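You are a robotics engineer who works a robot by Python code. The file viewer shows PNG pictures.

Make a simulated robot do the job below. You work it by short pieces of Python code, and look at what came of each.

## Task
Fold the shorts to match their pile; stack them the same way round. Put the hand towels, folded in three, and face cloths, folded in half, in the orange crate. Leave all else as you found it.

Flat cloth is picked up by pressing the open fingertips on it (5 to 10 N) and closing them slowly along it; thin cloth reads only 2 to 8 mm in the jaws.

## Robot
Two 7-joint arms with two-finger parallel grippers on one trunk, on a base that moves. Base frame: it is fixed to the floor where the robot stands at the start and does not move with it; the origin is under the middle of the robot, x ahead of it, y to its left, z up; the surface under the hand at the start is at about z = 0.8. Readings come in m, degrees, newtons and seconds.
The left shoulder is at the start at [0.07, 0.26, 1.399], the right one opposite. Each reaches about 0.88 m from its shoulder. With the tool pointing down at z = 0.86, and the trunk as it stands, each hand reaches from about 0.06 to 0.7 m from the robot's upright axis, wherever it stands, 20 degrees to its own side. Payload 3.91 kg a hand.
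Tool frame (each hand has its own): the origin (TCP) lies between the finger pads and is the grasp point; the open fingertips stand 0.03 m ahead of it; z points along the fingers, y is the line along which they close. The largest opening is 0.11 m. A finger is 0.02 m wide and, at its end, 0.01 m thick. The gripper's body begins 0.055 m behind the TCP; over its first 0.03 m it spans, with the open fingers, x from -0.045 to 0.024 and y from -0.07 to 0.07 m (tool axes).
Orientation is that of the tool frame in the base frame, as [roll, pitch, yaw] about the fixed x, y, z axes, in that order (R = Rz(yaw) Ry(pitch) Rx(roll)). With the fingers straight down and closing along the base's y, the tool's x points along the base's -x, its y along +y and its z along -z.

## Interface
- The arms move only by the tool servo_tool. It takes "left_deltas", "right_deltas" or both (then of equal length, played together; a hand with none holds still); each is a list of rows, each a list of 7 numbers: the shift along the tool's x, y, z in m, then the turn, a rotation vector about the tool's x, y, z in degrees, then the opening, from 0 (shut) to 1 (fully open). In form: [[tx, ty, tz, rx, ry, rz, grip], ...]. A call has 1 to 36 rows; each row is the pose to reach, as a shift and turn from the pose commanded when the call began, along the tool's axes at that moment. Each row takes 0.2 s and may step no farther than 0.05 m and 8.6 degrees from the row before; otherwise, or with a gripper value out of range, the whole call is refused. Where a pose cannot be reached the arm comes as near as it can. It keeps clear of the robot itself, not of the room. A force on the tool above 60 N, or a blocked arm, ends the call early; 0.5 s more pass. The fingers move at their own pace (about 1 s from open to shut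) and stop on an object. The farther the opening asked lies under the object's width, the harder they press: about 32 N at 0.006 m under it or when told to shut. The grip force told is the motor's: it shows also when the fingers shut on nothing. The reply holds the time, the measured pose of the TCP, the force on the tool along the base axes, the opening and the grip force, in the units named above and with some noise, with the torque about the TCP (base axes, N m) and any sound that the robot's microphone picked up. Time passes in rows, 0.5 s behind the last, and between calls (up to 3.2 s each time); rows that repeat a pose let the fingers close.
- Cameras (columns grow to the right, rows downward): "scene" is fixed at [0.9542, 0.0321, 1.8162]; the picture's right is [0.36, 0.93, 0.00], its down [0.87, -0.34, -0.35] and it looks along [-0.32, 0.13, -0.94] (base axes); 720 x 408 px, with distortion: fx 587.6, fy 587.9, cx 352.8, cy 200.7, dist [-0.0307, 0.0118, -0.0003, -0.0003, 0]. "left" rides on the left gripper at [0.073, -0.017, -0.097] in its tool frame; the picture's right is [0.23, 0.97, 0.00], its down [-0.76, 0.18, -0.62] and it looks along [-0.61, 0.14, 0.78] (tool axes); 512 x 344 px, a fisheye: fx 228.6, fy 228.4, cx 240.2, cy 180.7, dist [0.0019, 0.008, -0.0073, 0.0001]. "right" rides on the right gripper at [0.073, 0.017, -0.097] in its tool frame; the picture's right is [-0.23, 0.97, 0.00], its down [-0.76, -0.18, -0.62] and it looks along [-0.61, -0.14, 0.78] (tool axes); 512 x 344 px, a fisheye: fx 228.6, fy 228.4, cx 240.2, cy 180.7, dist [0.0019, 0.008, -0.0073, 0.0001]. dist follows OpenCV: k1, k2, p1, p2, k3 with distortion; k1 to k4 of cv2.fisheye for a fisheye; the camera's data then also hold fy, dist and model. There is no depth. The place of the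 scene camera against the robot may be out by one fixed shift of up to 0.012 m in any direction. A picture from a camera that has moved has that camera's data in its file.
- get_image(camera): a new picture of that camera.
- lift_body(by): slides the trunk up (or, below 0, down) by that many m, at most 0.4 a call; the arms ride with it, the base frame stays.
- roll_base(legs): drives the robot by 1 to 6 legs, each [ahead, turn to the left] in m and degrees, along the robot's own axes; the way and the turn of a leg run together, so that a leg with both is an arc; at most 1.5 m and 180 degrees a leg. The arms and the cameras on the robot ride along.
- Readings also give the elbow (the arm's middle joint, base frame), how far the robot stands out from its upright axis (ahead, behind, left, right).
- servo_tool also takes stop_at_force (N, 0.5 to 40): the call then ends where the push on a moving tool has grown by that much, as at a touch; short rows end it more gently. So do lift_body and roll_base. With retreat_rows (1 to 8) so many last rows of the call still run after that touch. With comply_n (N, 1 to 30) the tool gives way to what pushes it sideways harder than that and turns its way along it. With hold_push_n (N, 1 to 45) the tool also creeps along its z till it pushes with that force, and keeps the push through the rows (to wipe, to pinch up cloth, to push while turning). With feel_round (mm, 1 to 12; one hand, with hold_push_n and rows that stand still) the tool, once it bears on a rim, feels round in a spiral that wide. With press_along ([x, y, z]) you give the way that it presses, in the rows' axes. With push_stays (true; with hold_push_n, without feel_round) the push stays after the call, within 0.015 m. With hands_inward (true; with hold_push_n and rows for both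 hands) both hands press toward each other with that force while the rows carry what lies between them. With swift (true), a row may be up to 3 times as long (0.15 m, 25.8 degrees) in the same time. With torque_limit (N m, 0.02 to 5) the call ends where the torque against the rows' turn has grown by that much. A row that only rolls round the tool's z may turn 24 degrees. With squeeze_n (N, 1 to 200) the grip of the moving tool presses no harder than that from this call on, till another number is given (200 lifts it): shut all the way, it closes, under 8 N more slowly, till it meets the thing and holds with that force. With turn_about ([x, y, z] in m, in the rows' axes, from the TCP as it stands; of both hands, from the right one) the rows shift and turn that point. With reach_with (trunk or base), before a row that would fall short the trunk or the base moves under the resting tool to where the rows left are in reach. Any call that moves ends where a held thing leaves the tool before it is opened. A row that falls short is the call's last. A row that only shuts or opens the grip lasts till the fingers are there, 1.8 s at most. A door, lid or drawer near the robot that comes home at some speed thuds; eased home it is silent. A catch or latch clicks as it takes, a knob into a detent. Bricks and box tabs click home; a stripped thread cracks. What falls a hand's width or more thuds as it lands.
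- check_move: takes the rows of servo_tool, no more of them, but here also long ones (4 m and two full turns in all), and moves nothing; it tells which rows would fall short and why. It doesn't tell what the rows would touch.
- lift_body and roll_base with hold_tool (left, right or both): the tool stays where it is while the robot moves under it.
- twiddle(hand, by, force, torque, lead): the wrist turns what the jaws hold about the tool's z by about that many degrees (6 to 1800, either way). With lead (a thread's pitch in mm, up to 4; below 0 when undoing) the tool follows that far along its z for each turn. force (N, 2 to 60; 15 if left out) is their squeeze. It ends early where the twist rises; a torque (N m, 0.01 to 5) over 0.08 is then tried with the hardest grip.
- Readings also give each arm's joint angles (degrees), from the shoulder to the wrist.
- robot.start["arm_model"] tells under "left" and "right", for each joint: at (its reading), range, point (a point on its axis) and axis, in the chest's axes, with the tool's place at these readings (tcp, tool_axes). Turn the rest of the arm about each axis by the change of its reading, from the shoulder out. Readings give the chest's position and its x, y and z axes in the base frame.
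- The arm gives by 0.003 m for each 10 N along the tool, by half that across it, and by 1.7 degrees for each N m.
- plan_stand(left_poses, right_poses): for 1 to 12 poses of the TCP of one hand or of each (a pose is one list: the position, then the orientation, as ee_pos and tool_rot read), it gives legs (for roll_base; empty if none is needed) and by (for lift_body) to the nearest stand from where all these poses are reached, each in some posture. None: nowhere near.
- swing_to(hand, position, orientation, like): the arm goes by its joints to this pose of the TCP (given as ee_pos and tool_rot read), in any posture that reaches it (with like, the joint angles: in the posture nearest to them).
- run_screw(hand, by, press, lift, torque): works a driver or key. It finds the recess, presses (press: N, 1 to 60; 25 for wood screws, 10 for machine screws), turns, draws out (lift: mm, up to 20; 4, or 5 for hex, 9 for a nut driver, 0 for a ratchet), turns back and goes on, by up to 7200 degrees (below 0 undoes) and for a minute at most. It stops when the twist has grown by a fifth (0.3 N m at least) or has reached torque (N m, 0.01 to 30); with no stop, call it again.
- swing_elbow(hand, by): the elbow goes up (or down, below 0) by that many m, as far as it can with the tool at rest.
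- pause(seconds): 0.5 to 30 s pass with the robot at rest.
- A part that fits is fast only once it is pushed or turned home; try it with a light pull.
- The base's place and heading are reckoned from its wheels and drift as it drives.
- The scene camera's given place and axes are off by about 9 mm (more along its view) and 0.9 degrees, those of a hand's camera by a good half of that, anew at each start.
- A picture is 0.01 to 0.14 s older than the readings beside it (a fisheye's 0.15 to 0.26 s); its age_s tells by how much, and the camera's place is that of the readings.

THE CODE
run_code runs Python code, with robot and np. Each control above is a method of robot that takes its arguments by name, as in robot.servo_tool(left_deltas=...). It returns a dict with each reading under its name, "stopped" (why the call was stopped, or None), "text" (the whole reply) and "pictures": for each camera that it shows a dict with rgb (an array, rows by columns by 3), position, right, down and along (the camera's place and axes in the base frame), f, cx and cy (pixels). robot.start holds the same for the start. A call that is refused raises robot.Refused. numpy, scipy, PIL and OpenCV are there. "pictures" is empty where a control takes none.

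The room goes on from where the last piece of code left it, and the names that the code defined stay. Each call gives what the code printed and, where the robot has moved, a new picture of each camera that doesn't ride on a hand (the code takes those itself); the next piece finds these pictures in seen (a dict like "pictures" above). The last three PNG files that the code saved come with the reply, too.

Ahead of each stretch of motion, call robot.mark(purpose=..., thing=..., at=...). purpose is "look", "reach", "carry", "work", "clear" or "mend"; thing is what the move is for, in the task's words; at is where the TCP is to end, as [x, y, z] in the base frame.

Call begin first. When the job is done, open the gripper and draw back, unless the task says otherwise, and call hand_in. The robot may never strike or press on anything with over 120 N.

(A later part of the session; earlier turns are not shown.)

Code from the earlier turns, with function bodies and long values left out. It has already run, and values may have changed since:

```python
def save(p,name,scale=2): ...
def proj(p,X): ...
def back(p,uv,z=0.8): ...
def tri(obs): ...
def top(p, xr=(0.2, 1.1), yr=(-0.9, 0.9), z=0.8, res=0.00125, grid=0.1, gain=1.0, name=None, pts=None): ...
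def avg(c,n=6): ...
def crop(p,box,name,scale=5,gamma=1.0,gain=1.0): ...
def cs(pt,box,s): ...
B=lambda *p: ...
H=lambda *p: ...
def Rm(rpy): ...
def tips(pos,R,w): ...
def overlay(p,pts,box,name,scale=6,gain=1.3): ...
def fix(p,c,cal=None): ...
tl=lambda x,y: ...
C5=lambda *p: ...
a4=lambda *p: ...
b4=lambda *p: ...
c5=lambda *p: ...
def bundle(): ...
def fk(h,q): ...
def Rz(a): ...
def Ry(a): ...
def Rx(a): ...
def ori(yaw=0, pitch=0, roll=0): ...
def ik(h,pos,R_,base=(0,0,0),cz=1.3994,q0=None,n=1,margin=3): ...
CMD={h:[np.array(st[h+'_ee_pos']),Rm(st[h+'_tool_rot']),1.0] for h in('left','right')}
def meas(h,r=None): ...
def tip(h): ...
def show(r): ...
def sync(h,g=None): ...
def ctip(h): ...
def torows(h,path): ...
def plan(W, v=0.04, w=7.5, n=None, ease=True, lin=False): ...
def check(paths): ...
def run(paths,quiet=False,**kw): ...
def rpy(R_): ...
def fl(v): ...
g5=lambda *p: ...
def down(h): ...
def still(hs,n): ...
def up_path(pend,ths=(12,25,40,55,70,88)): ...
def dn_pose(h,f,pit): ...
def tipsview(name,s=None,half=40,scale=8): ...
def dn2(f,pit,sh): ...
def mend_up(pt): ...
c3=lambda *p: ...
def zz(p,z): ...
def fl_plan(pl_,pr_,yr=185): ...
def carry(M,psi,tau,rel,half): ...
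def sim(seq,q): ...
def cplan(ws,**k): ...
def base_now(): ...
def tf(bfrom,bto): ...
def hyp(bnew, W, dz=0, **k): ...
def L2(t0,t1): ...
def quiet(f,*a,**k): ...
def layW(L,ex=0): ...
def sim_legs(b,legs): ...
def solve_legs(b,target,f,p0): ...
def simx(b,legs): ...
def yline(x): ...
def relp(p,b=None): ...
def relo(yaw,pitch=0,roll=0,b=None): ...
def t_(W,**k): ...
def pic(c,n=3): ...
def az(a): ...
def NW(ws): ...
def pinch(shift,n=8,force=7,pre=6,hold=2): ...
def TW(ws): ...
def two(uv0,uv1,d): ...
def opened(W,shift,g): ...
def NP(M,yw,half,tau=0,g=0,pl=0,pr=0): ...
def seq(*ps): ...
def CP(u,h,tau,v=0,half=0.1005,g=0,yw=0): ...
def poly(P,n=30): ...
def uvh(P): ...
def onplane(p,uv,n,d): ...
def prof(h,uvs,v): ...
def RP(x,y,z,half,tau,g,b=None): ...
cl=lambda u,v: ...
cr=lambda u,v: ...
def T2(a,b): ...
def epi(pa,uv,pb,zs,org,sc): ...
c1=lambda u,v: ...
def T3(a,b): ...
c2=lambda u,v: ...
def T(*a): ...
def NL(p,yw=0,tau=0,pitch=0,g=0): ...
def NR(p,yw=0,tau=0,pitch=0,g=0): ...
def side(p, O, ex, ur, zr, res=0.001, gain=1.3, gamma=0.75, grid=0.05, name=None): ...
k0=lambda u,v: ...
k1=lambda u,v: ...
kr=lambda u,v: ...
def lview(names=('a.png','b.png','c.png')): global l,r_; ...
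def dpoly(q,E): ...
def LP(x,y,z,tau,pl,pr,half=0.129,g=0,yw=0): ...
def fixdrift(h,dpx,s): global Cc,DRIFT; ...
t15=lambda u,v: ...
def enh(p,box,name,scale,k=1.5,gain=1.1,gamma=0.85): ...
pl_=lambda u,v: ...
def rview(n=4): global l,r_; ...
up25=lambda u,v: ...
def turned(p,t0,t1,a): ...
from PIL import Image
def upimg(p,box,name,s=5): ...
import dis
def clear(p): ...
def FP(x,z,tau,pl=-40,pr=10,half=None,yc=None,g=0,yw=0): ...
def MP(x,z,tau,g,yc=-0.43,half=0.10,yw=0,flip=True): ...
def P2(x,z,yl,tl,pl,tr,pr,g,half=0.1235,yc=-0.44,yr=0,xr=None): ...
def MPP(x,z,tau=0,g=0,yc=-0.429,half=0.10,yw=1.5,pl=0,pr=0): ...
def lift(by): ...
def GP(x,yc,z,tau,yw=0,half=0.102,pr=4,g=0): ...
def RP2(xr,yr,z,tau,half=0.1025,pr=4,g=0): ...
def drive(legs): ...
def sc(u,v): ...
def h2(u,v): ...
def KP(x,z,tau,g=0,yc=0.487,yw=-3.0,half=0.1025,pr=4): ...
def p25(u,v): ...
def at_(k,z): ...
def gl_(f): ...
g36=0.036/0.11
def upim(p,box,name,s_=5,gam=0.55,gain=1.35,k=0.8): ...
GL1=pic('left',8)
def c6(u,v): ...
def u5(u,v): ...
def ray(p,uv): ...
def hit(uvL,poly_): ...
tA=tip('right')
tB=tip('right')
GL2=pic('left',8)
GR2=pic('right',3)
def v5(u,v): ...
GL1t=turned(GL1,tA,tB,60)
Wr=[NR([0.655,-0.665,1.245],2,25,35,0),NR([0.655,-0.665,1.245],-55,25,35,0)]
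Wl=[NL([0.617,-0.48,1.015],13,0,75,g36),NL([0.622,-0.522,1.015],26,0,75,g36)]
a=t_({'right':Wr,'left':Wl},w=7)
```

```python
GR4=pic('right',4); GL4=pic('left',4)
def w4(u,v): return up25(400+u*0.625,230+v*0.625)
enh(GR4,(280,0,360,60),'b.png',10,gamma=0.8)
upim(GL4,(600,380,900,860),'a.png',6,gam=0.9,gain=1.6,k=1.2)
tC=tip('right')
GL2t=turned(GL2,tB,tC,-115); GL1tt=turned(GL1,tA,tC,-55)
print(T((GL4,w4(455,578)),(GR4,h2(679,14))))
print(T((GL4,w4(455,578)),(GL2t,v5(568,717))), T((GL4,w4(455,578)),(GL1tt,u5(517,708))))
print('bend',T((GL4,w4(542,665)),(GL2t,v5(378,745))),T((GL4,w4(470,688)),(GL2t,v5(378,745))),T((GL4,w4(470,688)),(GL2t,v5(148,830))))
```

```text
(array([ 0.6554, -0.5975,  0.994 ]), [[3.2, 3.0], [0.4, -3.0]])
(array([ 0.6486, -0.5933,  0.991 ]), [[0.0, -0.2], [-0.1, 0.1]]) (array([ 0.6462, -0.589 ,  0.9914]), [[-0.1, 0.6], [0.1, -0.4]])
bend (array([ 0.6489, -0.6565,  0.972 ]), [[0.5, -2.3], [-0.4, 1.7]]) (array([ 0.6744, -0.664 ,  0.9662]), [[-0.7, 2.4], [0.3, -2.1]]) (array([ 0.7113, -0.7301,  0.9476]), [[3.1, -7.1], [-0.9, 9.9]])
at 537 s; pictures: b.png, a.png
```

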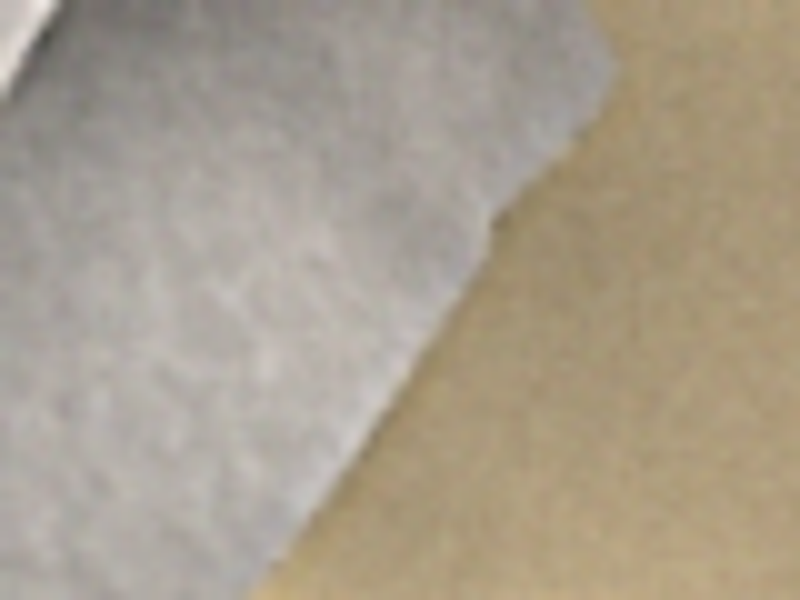

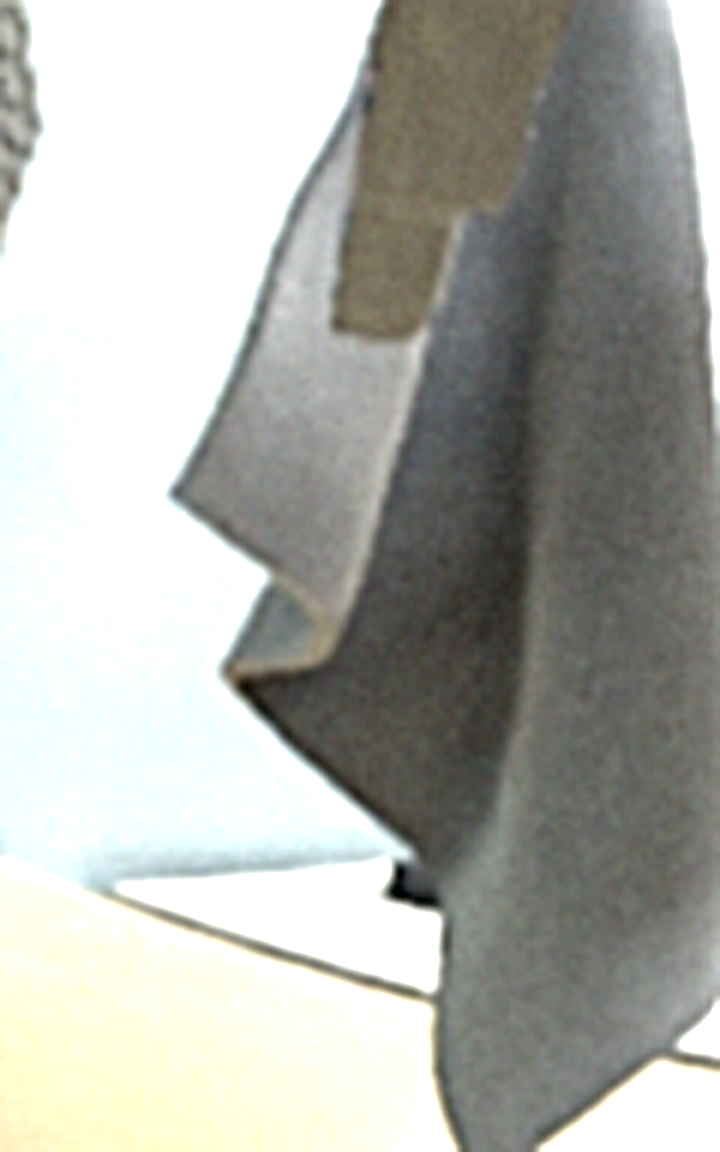

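```python
Gq=NL([0.6505,-0.611,0.995],10,0,75,g36)
Wl=[NL([0.641,-0.562,1.008],14,0,75,g36),Gq]
a=t_({'left':Wl},v=0.02); print(a)
if a.startswith('every'):
    r=run(plan({'left':Wl},v=0.02))
    GL5=pic('left',4); GR5=pic('right',2)
    upim(GL5,(450,250,950,860),'a.png',4,gam=0.9,gain=1.6,k=1.2)
    Image.fromarray(GR5['rgb']).resize((1024,688),Image.LANCZOS).save('b.png')
```

```text
every row is in reach
t=538.4 stopped: None base [0.1248, -0.4764, -1.8] chest z 1.3955
  left tip [ 0.6496 -0.6119  0.9954] rot [-180.0, 75.1, 100.2] F [-0.1, -0.5, 0.3] w 0.0364 gf 0.1 q [48.9, 17.9, -85.5, 80.4, -8.1, 8.7, 48.6] el [0.484, -0.139, 1.154]
  right tip [ 0.6555 -0.6655  1.2428] rot [-150.4, 31.1, -128.5] F [-0.2, -1.2, -0.4] w 0.0035 gf 32.3 q [120.1, 26.4, -110.7, 134.8, -74.6, -26.5, 152.5] el [0.49, -0.889, 1.563]
  > left joints allow a turn about the tool's z of: [250.0, -170.0]
at 539 s; pictures: scene, a.png, b.png
```

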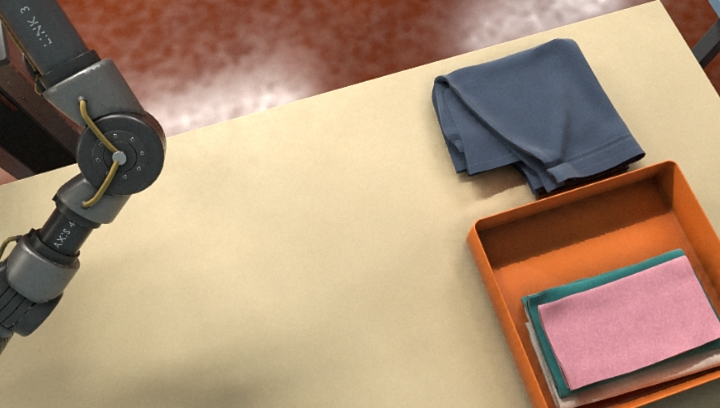

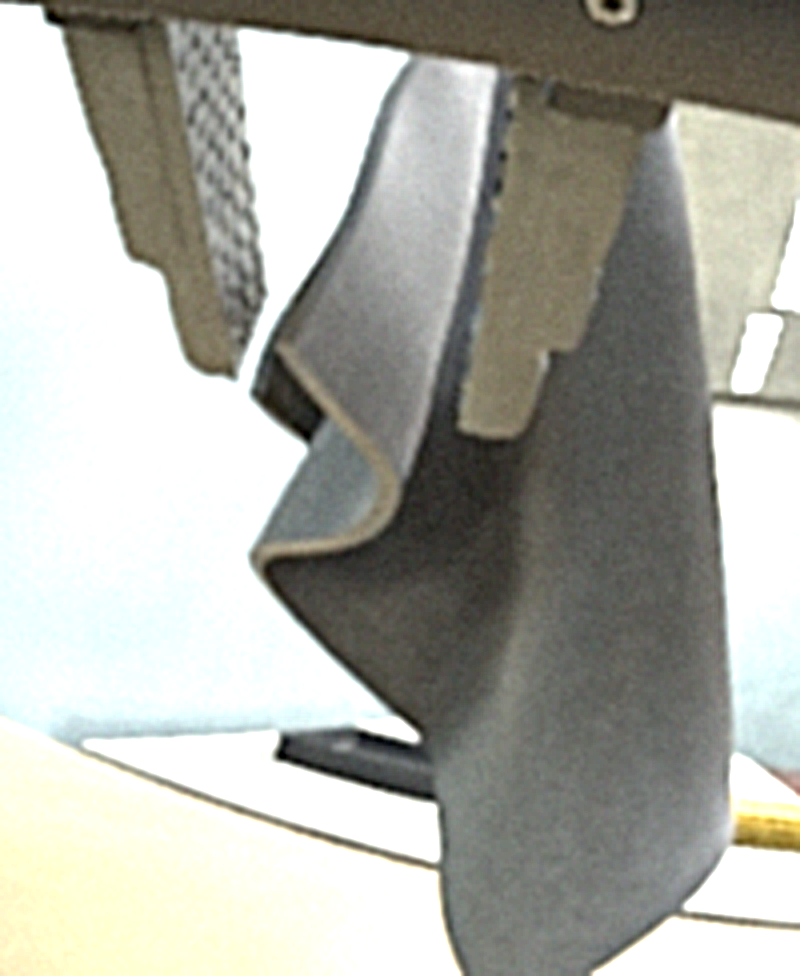

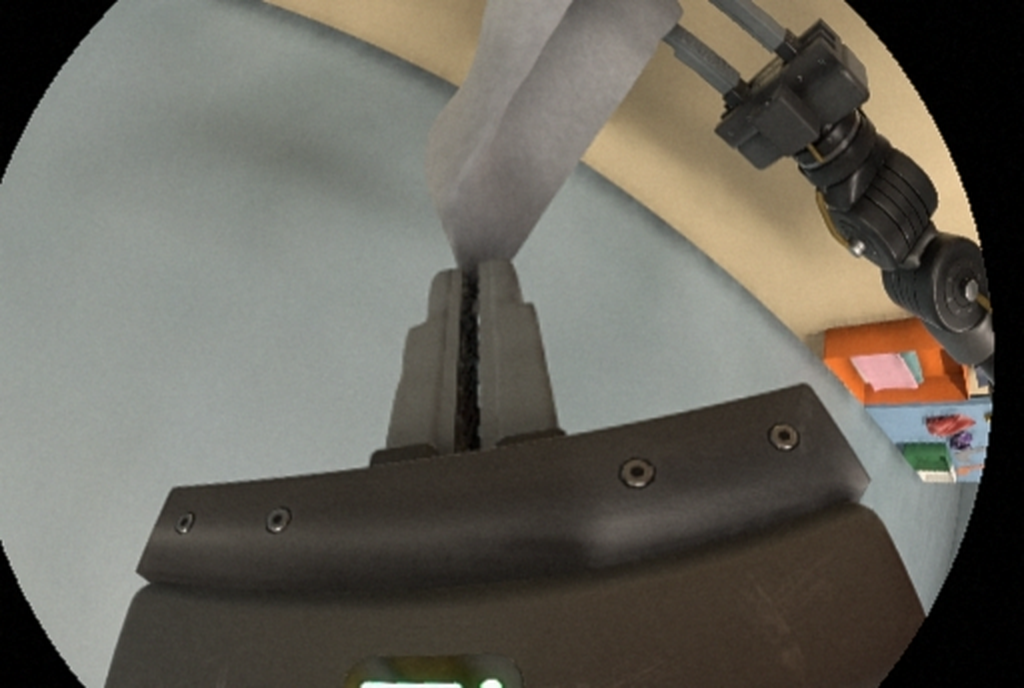

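```python
def x4(u,v): return up25(450+u*0.625,250+v*0.625)
P_x,res=T((GL4,w4(455,578)),(GL5,x4(277,345))); print(P_x,res, CMD['left'][1].T@(P_x-tip('left')))
P_y,res=T((GL4,w4(542,665)),(GL5,x4(397,495))); print(P_y,res, CMD['left'][1].T@(P_y-tip('left')))
P_z,res=T((GL4,w4(470,688)),(GL5,x4(252,555))); print(P_z,res, CMD['left'][1].T@(P_z-tip('left')))
```

```text
[ 0.6587 -0.6075  0.9935] [[1.4, 1.3], [-2.0, -2.1]] [ 0.00254423  0.00969815 -0.00220818]
[ 0.6397 -0.6326  0.9761] [[0.7, 1.3], [-1.0, -2.0]] [ 0.0138076  -0.01337177  0.02298478]
[ 0.6833 -0.6803  0.9626] [[0.1, 0.3], [-0.2, -0.4]] [0.01272995 0.02128283 0.07916661]
at 539 s; pictures: none, as the robot has not moved
```

```python
GR5=pic('right',4); GL5=pic('left',4)
enh(GR5,(300,0,400,60),'b.png',10,gamma=0.8)
tl_=tip('left'); Rl_=CMD['left'][1]
for sy in (1,-1):
  for sx in (1,-1):
    q=tl_+Rl_@np.array([0.01*sx,0.0182*sy,0]); print(sx,sy,np.round(q,3),np.round((proj(GR5,q[None])[0]-[300,0])*10+4.5), np.round(((np.array([511.3,343.3])-proj(GL5,q[None])[0])*2.5-[450,250])*1.6))
o_=np.array(GL5['position']); v_=ray(GL5,[x4(277,345)])[0]
for t in np.arange(0.11,0.17,0.01):
    q=o_+t*v_; print(np.round(q,4),np.round(Rl_.T@(q-tl_),4),round(np.linalg.norm(q-tip('right')),4),np.round((proj(GR5,q[None])[0]-[300,0])*10+4.5), np.round(((np.array([511.3,343.3])-proj(GL4,q[None])[0])*2.5-[400,230])*1.6))
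```

```text
1 1 [ 0.667 -0.606  0.986] [300.  25.] [225. 385.]
-1 1 [ 0.668 -0.611  1.005] [260.  72.] [260. 291.]
1 -1 [ 0.631 -0.613  0.986] [ 434. -154.] [441. 432.]
-1 -1 [ 0.632 -0.618  1.005] [ 399. -116.] [462. 331.]
[ 0.644  -0.5689  0.983 ] [ 0.0232  0.0019 -0.0387] 0.2774 [611.  93.] [411. 598.]
[ 0.6478 -0.5778  0.9856] [ 0.0182  0.0041 -0.0303] 0.2718 [547.  75.] [420. 590.]
[ 0.6516 -0.5867  0.9883] [ 0.0132  0.0063 -0.0219] 0.2665 [481.  58.] [428. 583.]
[ 0.6554 -0.5955  0.9909] [ 0.0082  0.0085 -0.0135] 0.2614 [414.  42.] [436. 576.]
[ 0.6591 -0.6044  0.9936] [ 0.0032  0.0107 -0.0051] 0.2566 [346.  26.] [442. 570.]
[ 0.6629 -0.6133  0.9962] [-0.0018  0.0128  0.0033] 0.2521 [275.  11.] [449. 565.]
[ 0.6667 -0.6221  0.9989] [-0.0067  0.015   0.0117] 0.248 [204.  -3.] [454. 559.]
at 539 s; pictures: b.png
```

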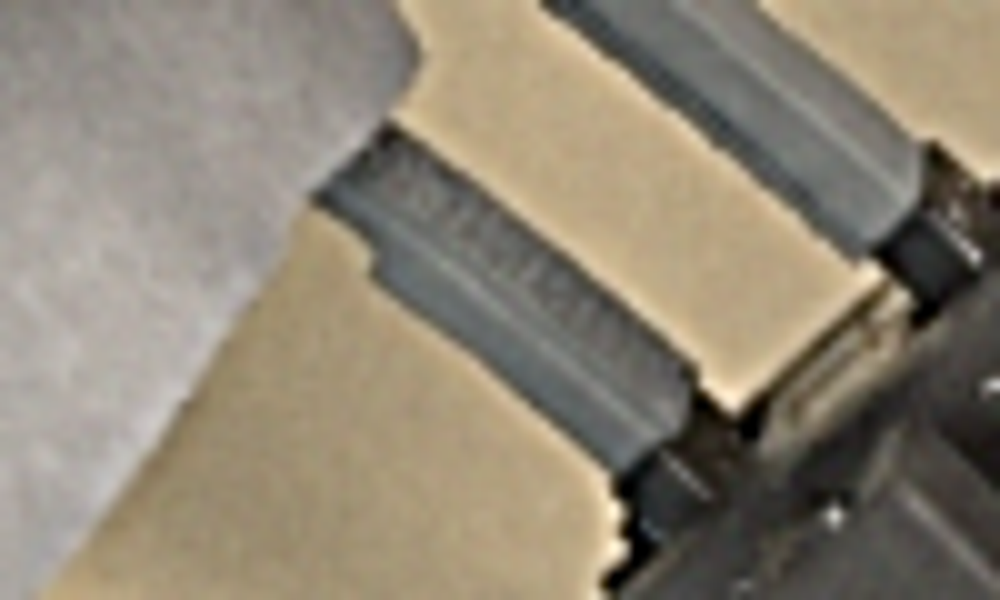

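```python
q=Gq[0]+Gq[1]@np.array([0,0.001,0.004])
r=run({'left':[(q,Gq[1],g36)]+[(q,Gq[1],0.0)]*4})
GL6=pic('left',3)
upim(GL6,(450,250,950,860),'a.png',4,gam=0.9,gain=1.6,k=1.2)
print(np.linalg.norm(tip('left')-tip('right')))
```

```text
t=540.2 stopped: None base [0.1248, -0.4764, -1.8] chest z 1.3955
  left tip [ 0.6514 -0.6154  0.9938] rot [-179.9, 75.1, 100.3] F [-0.3, -0.7, 0.3] w 0.003 gf 31.7 q [48.9, 17.3, -85.5, 79.5, -8.1, 8.9, 48.5] el [0.485, -0.143, 1.154]
  right tip [ 0.6555 -0.6655  1.2425] rot [-150.5, 31.0, -128.5] F [-0.2, -1.4, -0.4] w 0.0035 gf 31.7 q [120.1, 26.4, -110.7, 134.8, -74.6, -26.5, 152.5] el [0.49, -0.889, 1.563]
  > left joints allow a turn about the tool's z of: [260.0, -170.0]
0.25374915396809516
at 540 s; pictures: scene, a.png
```

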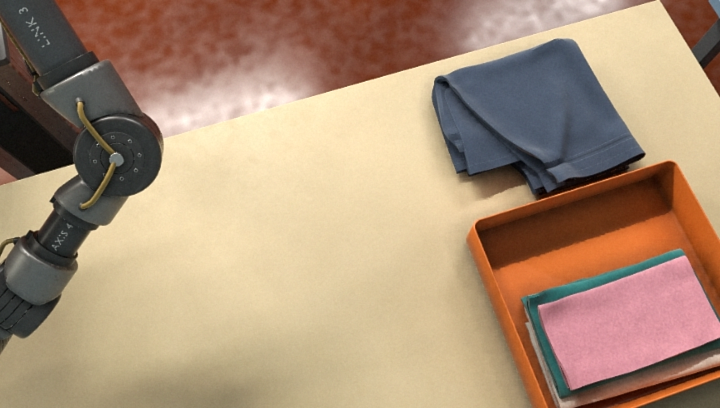

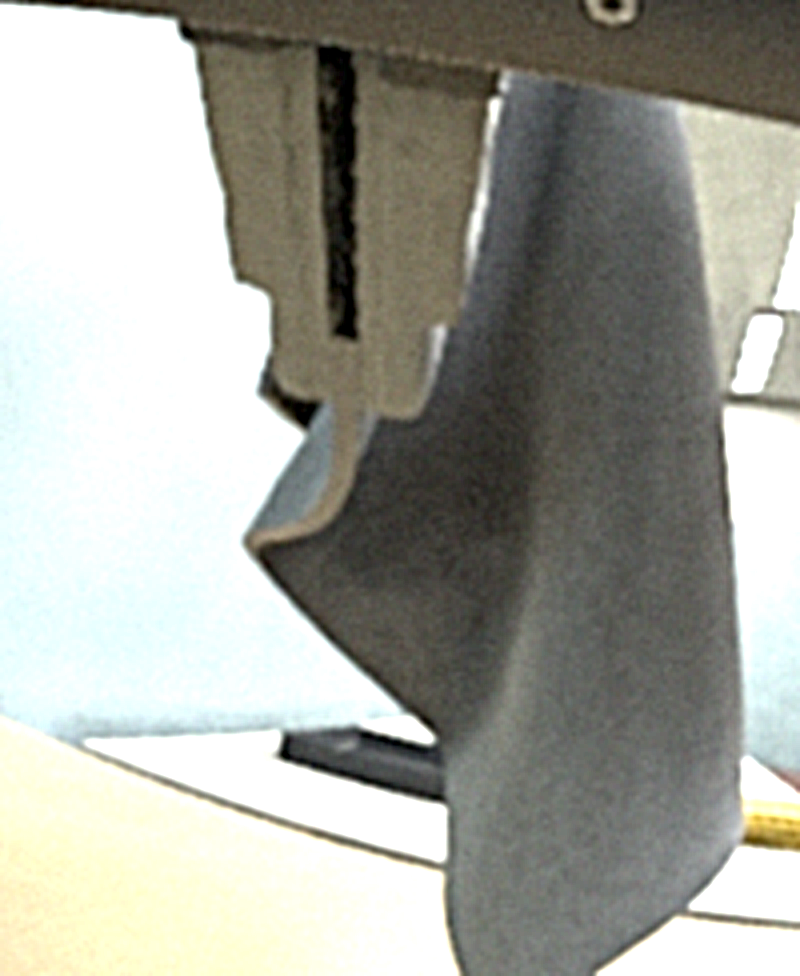

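```python
def HP(x,z,tl=32,yr=-65,tr=-8,pr=36,half=0.124,yc=-0.455,g=0,pl=10,yw=0,dxr=0):
    e=np.array([-np.sin(np.radians(yw)),np.cos(np.radians(yw)),0]); Mm=np.array([x,yc,z])
    return {'left':NL(Mm+half*e,yw,tl,pl,g),'right':NR(Mm-half*e+[dxr,0,0],yr+yw,tr,pr,g)}
midg={'right':NR([0.71,-0.62,1.21],-58,10,38,0),'left':NL([0.705,-0.44,1.06],5,17,45,0)}
for yr,tr,pr in ((-65,-8,36),(-55,-2,38),(-45,5,38),(-75,-15,35)):
    S2=HP(0.78,1.135,yr=yr,tr=tr,pr=pr)
    layg=[HP(x_,z_,yr=yr,tr=tr,pr=pr-dp) for x_,z_,dp in ((0.815,1.092,0),(0.77,1.056,0),(0.69,1.01,0),(0.585,0.915,3),(0.515,0.852,6),(0.465,0.82,8))]
    print(yr,tr,pr,np.round(S2['right'][1][:,2],2),clear(layg[-1]['right']),t_(seq(midg,S2,*layg)))
```

```text
-65 -8 36 [ 0.49  0.35 -0.8 ] (np.float64(0.073), np.float64(0.014)) every row is in reach
-55 -2 38 [ 0.49  0.38 -0.79] (np.float64(0.079), np.float64(0.015)) every row is in reach
-45 5 38 [ 0.48  0.39 -0.79] (np.float64(0.075), np.float64(0.014)) every row is in reach
-75 -15 35 [ 0.5   0.35 -0.79] (np.float64(0.065), np.float64(0.013)) every row is in reach
at 541 s; pictures: scene
```

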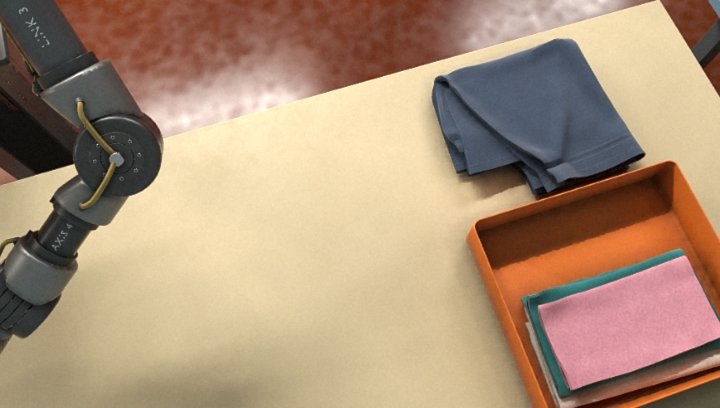

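```python
robot.mark(purpose='work',thing='face cloth (grey)',at=[0.765,-0.59,1.16])
S2=HP(0.78,1.135)
Pp=plan(seq(midg,S2),v=0.033); print(np.round([np.linalg.norm(a_[0]-b_[0]) for a_,b_ in zip(Pp['left'],Pp['right'])],3))
r=run(Pp)
GL7=pic('left',3); GR7=pic('right',3)
Image.fromarray(GL7['rgb']).resize((1024,688),Image.LANCZOS).save('a.png')
Image.fromarray(GR7['rgb']).resize((1024,688),Image.LANCZOS).save('b.png')
```

```text
[0.255 0.251 0.247 0.242 0.238 0.236 0.234 0.234 0.233 0.235 0.239 0.245
 0.248]
t=543.7 stopped: None base [0.1248, -0.4764, -1.8] chest z 1.3939
  left tip [ 0.7794 -0.3329  1.1358] rot [147.8, 8.4, 84.9] F [-0.5, -2.3, 0.1] w 0.0029 gf 32.2 q [93.6, 30.6, -96.6, 99.8, -63.7, -23.7, 64.2] el [0.547, -0.062, 1.412]
  right tip [ 0.78   -0.5786  1.1322] rot [170.1, 35.3, -160.8] F [-0.2, 0.2, 0.2] w 0.0034 gf 31.8 q [96.5, 25.7, -105.7, 95.0, -45.0, -13.9, 132.2] el [0.533, -0.885, 1.426]
  > left joints allow a turn about the tool's z of: [250.0, -110.0]
  > right joints allow a turn about the tool's z of: [50.0, -320.0]
at 544 s; pictures: scene, a.png, b.png
```

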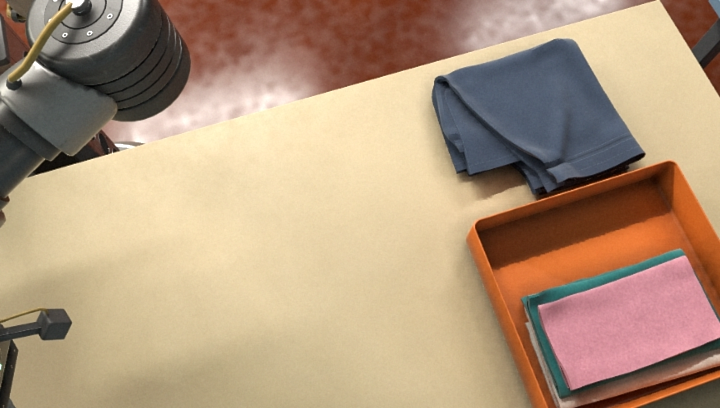

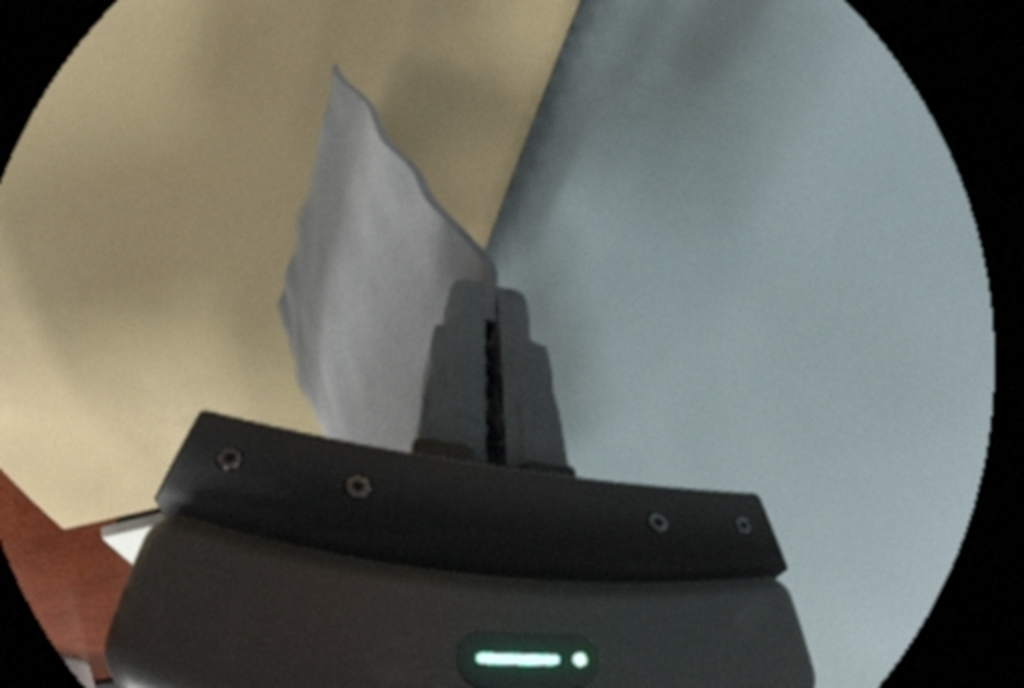

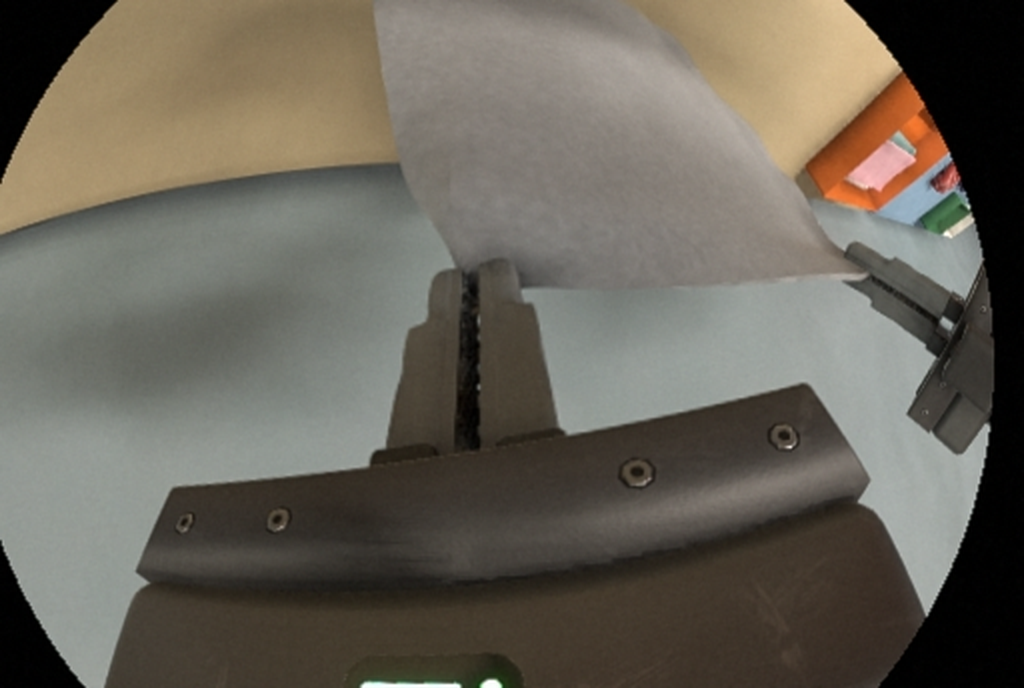

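```python
layg=[HP(x_,z_,pr=36-dp,half=0.1235) for x_,z_,dp in ((0.815,1.092,0),(0.77,1.056,0),(0.69,1.01,0),(0.585,0.915,2),(0.515,0.85,4),(0.475,0.822,5),(0.458,0.815,5))]
print(clear(layg[-1]['right']),clear(layg[-1]['left']))
a=t_(seq(*layg),v=0.03); print(a)
if a.startswith('every'):
    robot.mark(purpose='work',thing='face cloth (grey)',at=[0.445,-0.588,0.84])
    r=run(plan(seq(*layg),v=0.03))
    GL8=pic('left',3); GR8=pic('right',3); s=pic('scene',3)
    Image.fromarray(GL8['rgb']).resize((1024,688),Image.LANCZOS).save('a.png')
    Image.fromarray(GR8['rgb']).resize((1024,688),Image.LANCZOS).save('b.png')
    top(s,(0.35,0.85),(-0.70,-0.20),z=0.803,res=0.0006,grid=0.05,name='c.png')
```

```text
(np.float64(0.065), np.float64(0.009)) (np.float64(0.045), np.float64(0.008))
every row is in reach
t=550.9 stopped: None base [0.1248, -0.4764, -1.8] chest z 1.3955
  left tip [ 0.4566 -0.3324  0.8154] rot [147.6, 8.6, 84.4] F [-0.4, -2.0, 0.9] w 0.0029 gf 32.3 q [45.3, 29.0, -137.8, 112.9, 52.5, -67.8, -9.4] el [0.433, -0.059, 1.139]
  right tip [ 0.4572 -0.5782  0.8147] rot [170.6, 30.9, -160.1] F [1.0, 0.1, 5.5] w 0.0034 gf 32.6 q [46.4, 31.0, -123.0, 111.3, 13.5, -56.4, 86.0] el [0.412, -0.917, 1.15]
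  > left joints allow a turn about the tool's z of: [170.0, -260.0]
  > right joints allow a turn about the tool's z of: [170.0, -280.0]
at 551 s; pictures: scene, a.png, b.png, c.png
```

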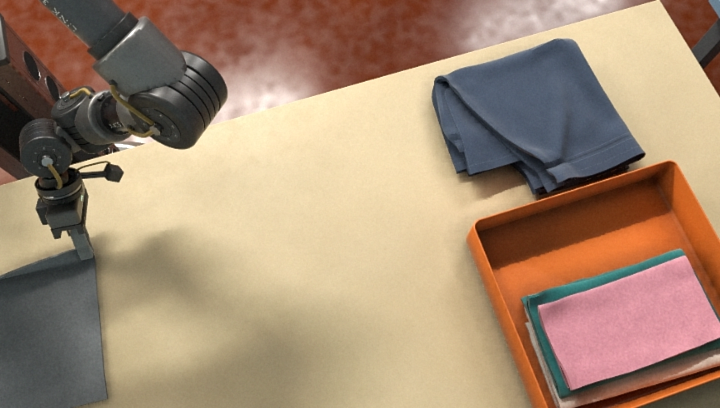

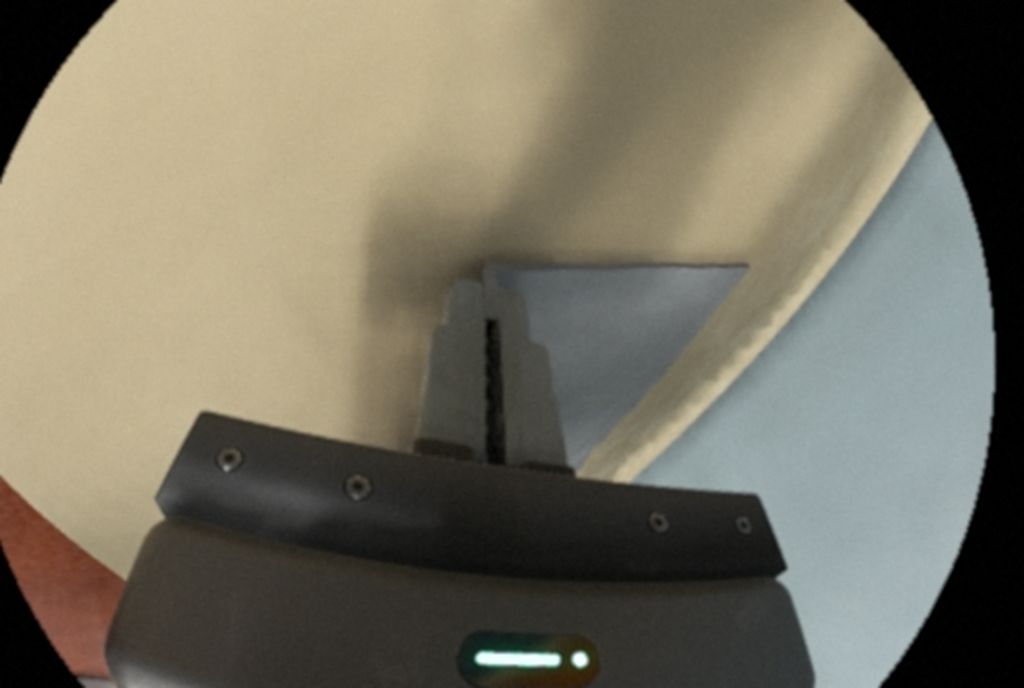

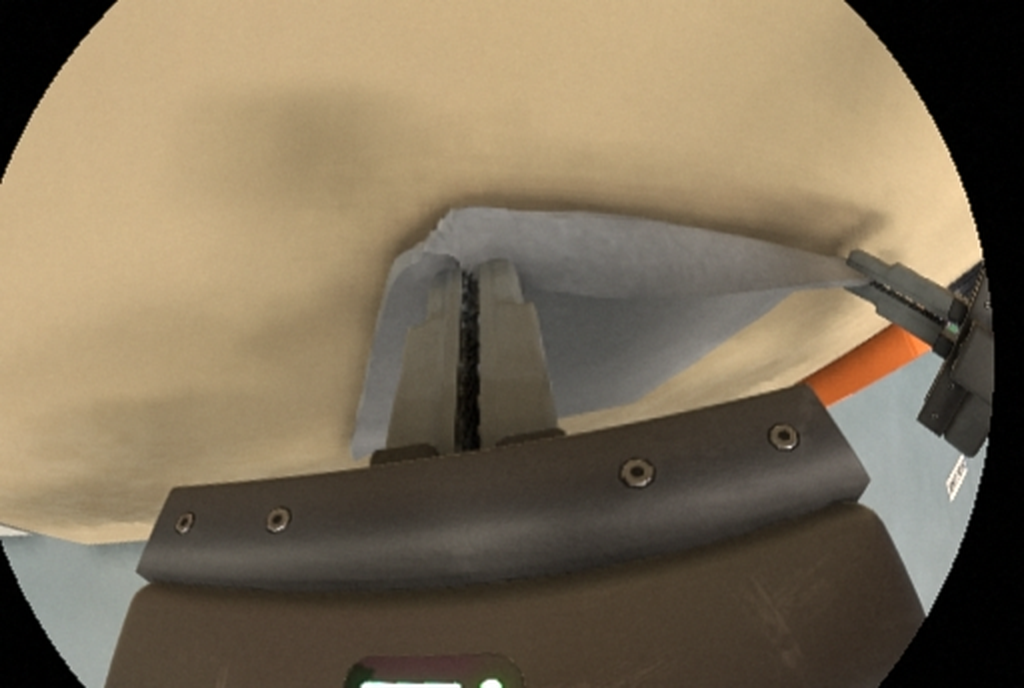

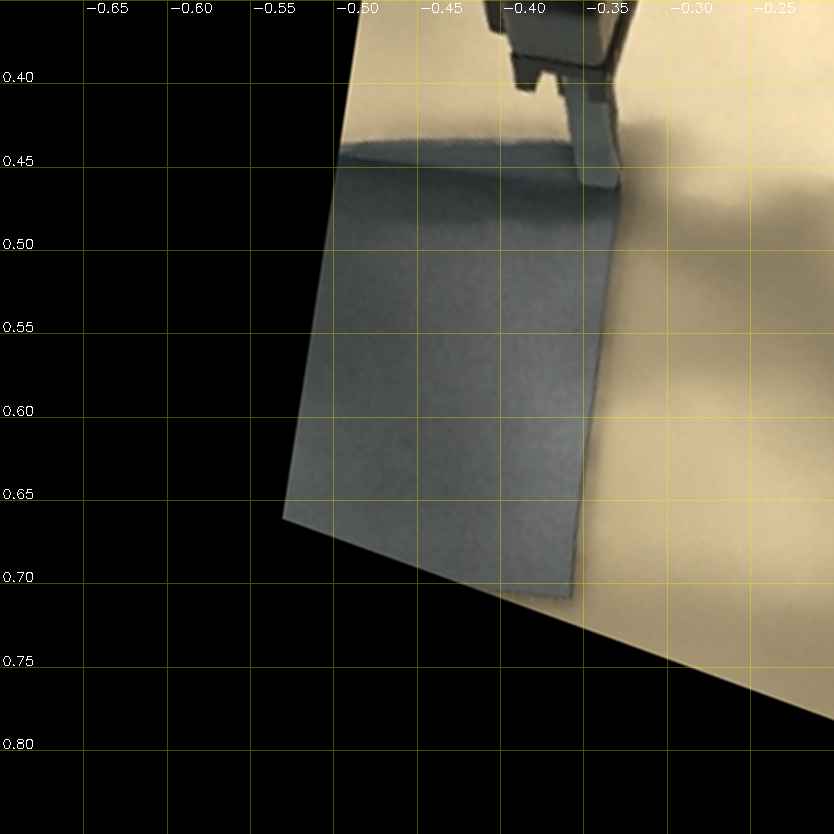

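```python
enh(GR8,(160,85,330,240),'a.png',6,gamma=0.75)
top(GR8,(0.35,0.85),(-0.70,-0.20),z=0.803,res=0.0006,grid=0.05,name='b.png',gain=1.3)
top(GL8,(0.35,0.85),(-0.70,-0.20),z=0.803,res=0.0006,grid=0.05,name='c.png',gain=1.3)
f1={'left':NL([0.456,-0.332,0.817],-2,32,10,0),'right':NR([0.45,-0.578,0.829],-66,-7,35,0)}
f2={'left':NL([0.452,-0.332,0.816],-6,32,10,0),'right':NR([0.418,-0.577,0.826],-70,-5,43,0)}
print(clear(f2['right']),t_(seq(f1,f2),v=0.012))
```

```text
(np.float64(0.054), np.float64(0.018)) every row is in reach
at 551 s; pictures: scene, a.png, b.png, c.png
```

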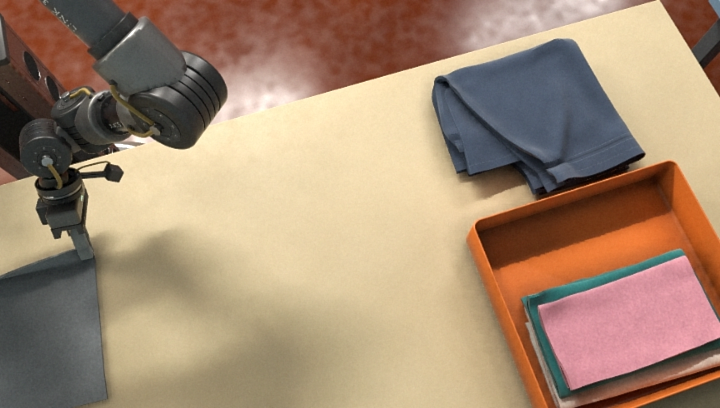

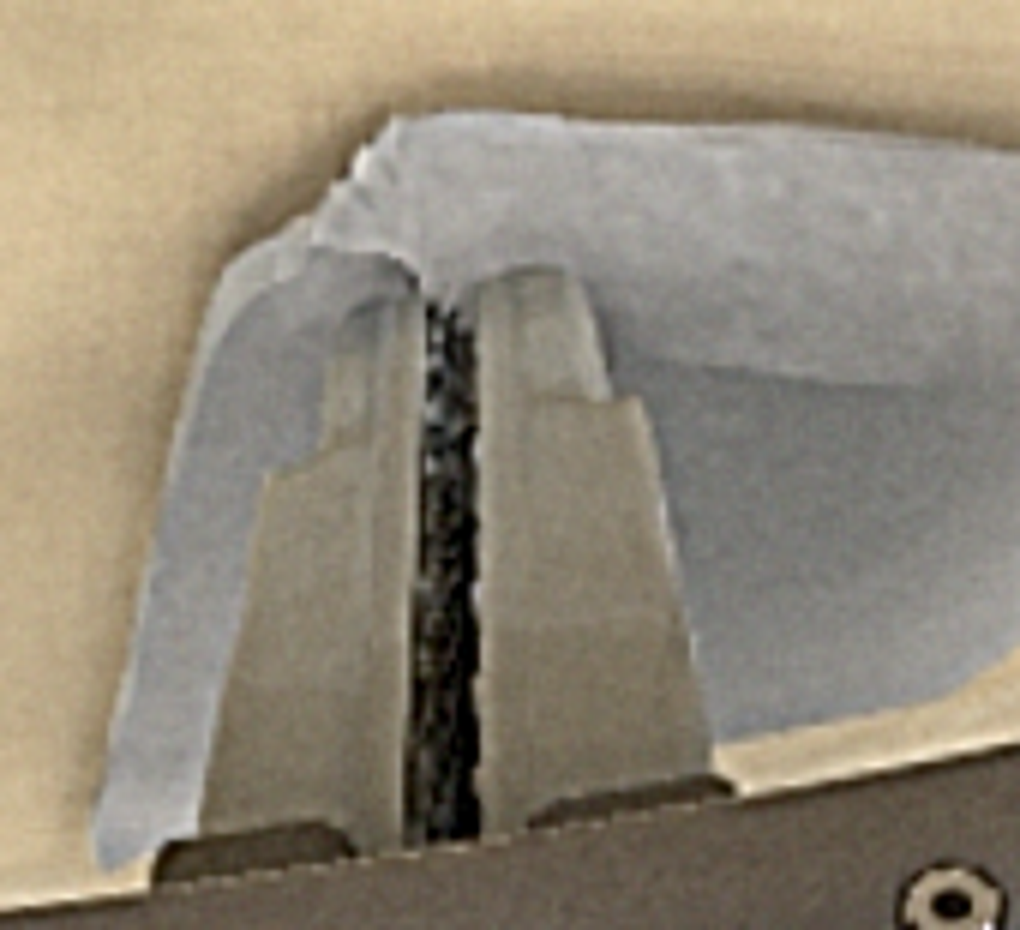

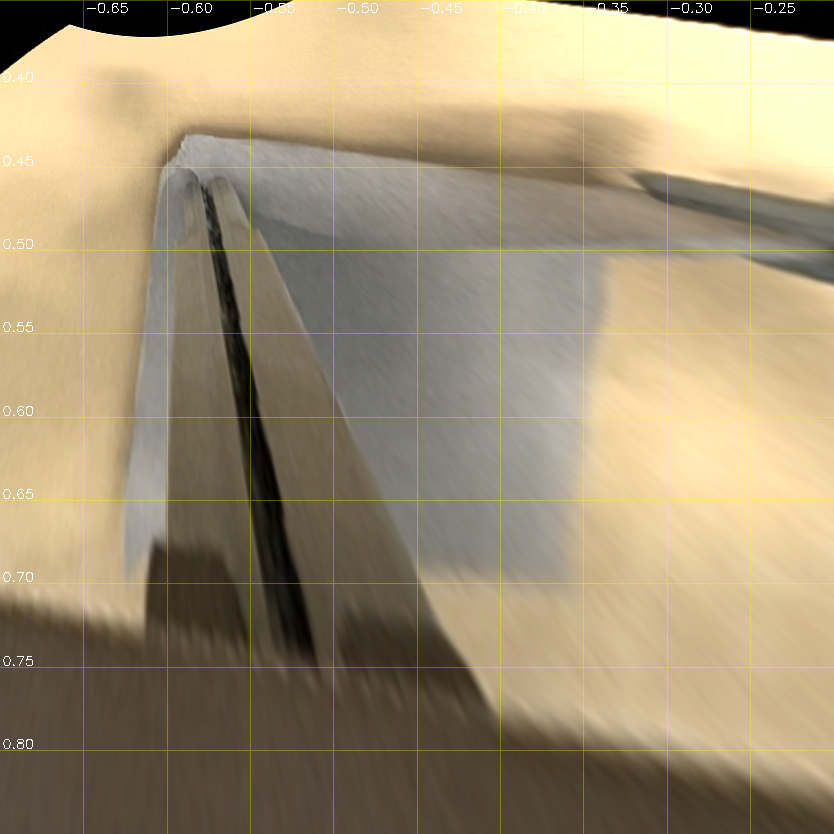

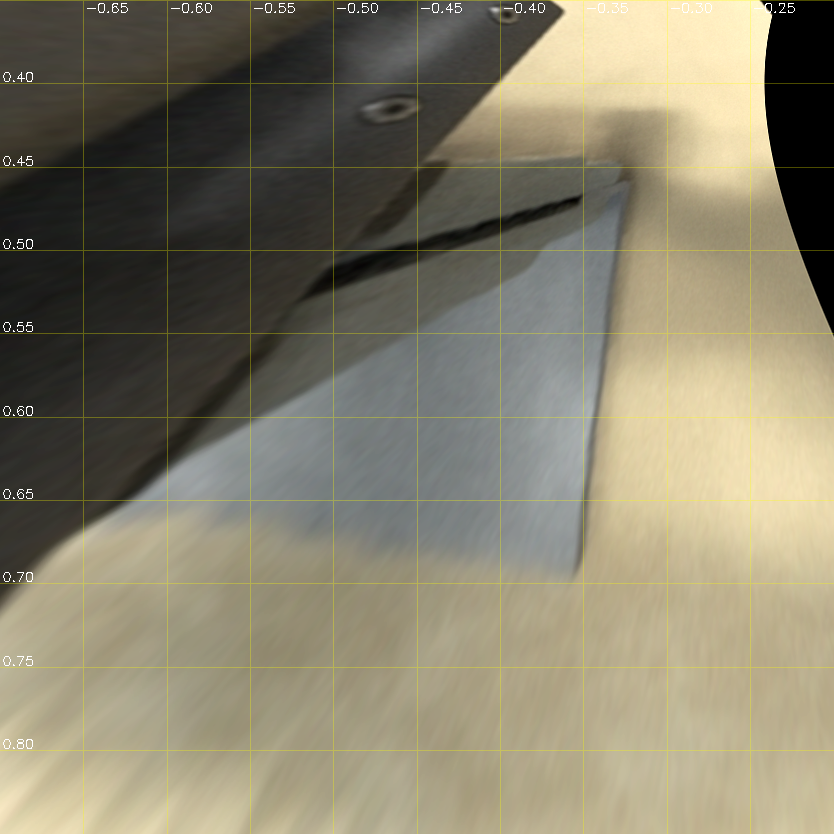

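```python
robot.mark(purpose='mend',thing='face cloth (grey)',at=[0.385,-0.59,0.847])
f1={'left':NL([0.456,-0.333,0.817],-2,32,10,0),'right':NR([0.449,-0.579,0.832],-66,-7,35,0)}
f15={'left':NL([0.452,-0.335,0.817],-4,32,10,0),'right':NR([0.425,-0.58,0.834],-68,-6,40,0)}
f2={'left':NL([0.443,-0.337,0.816],-7,32,10,0),'right':NR([0.402,-0.58,0.824],-70,-5,43,0)}
a=t_(seq(f1,f15,f2),v=0.012); print(a)
if a.startswith('every'):
    r=run(plan(seq(f1,f15,f2),v=0.012))
    GL9=pic('left',3); GR9=pic('right',3); s=pic('scene',3)
    enh(GR9,(140,70,460,260),'a.png',4,gamma=0.75)
    top(GL9,(0.35,0.85),(-0.70,-0.20),z=0.803,res=0.0006,grid=0.05,name='b.png',gain=1.3)
    top(s,(0.35,0.85),(-0.70,-0.20),z=0.803,res=0.0006,grid=0.05,name='c.png',gain=1.3)
```

```text
every row is in reach
t=553.0 stopped: None base [0.1248, -0.4764, -1.8] chest z 1.3962
  left tip [ 0.4418 -0.3381  0.8169] rot [147.7, 8.6, 78.0] F [-0.6, -1.9, 0.4] w 0.0029 gf 31.7 q [35.8, 35.1, -124.2, 114.4, 47.5, -61.8, -23.3] el [0.383, -0.026, 1.123]
  right tip [ 0.4012 -0.5799  0.8227] rot [173.2, 42.7, -164.6] F [0.6, 0.2, 0.2] w 0.0034 gf 31.6 q [19.0, 29.4, -116.4, 110.8, 69.4, -48.7, 28.4] el [0.279, -0.902, 1.067]
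  > left joints allow a turn about the tool's z of: [160.0, -260.0]
  > right joints allow a turn about the tool's z of: [150.0, -200.0]
at 553 s; pictures: scene, a.png, b.png, c.png
```

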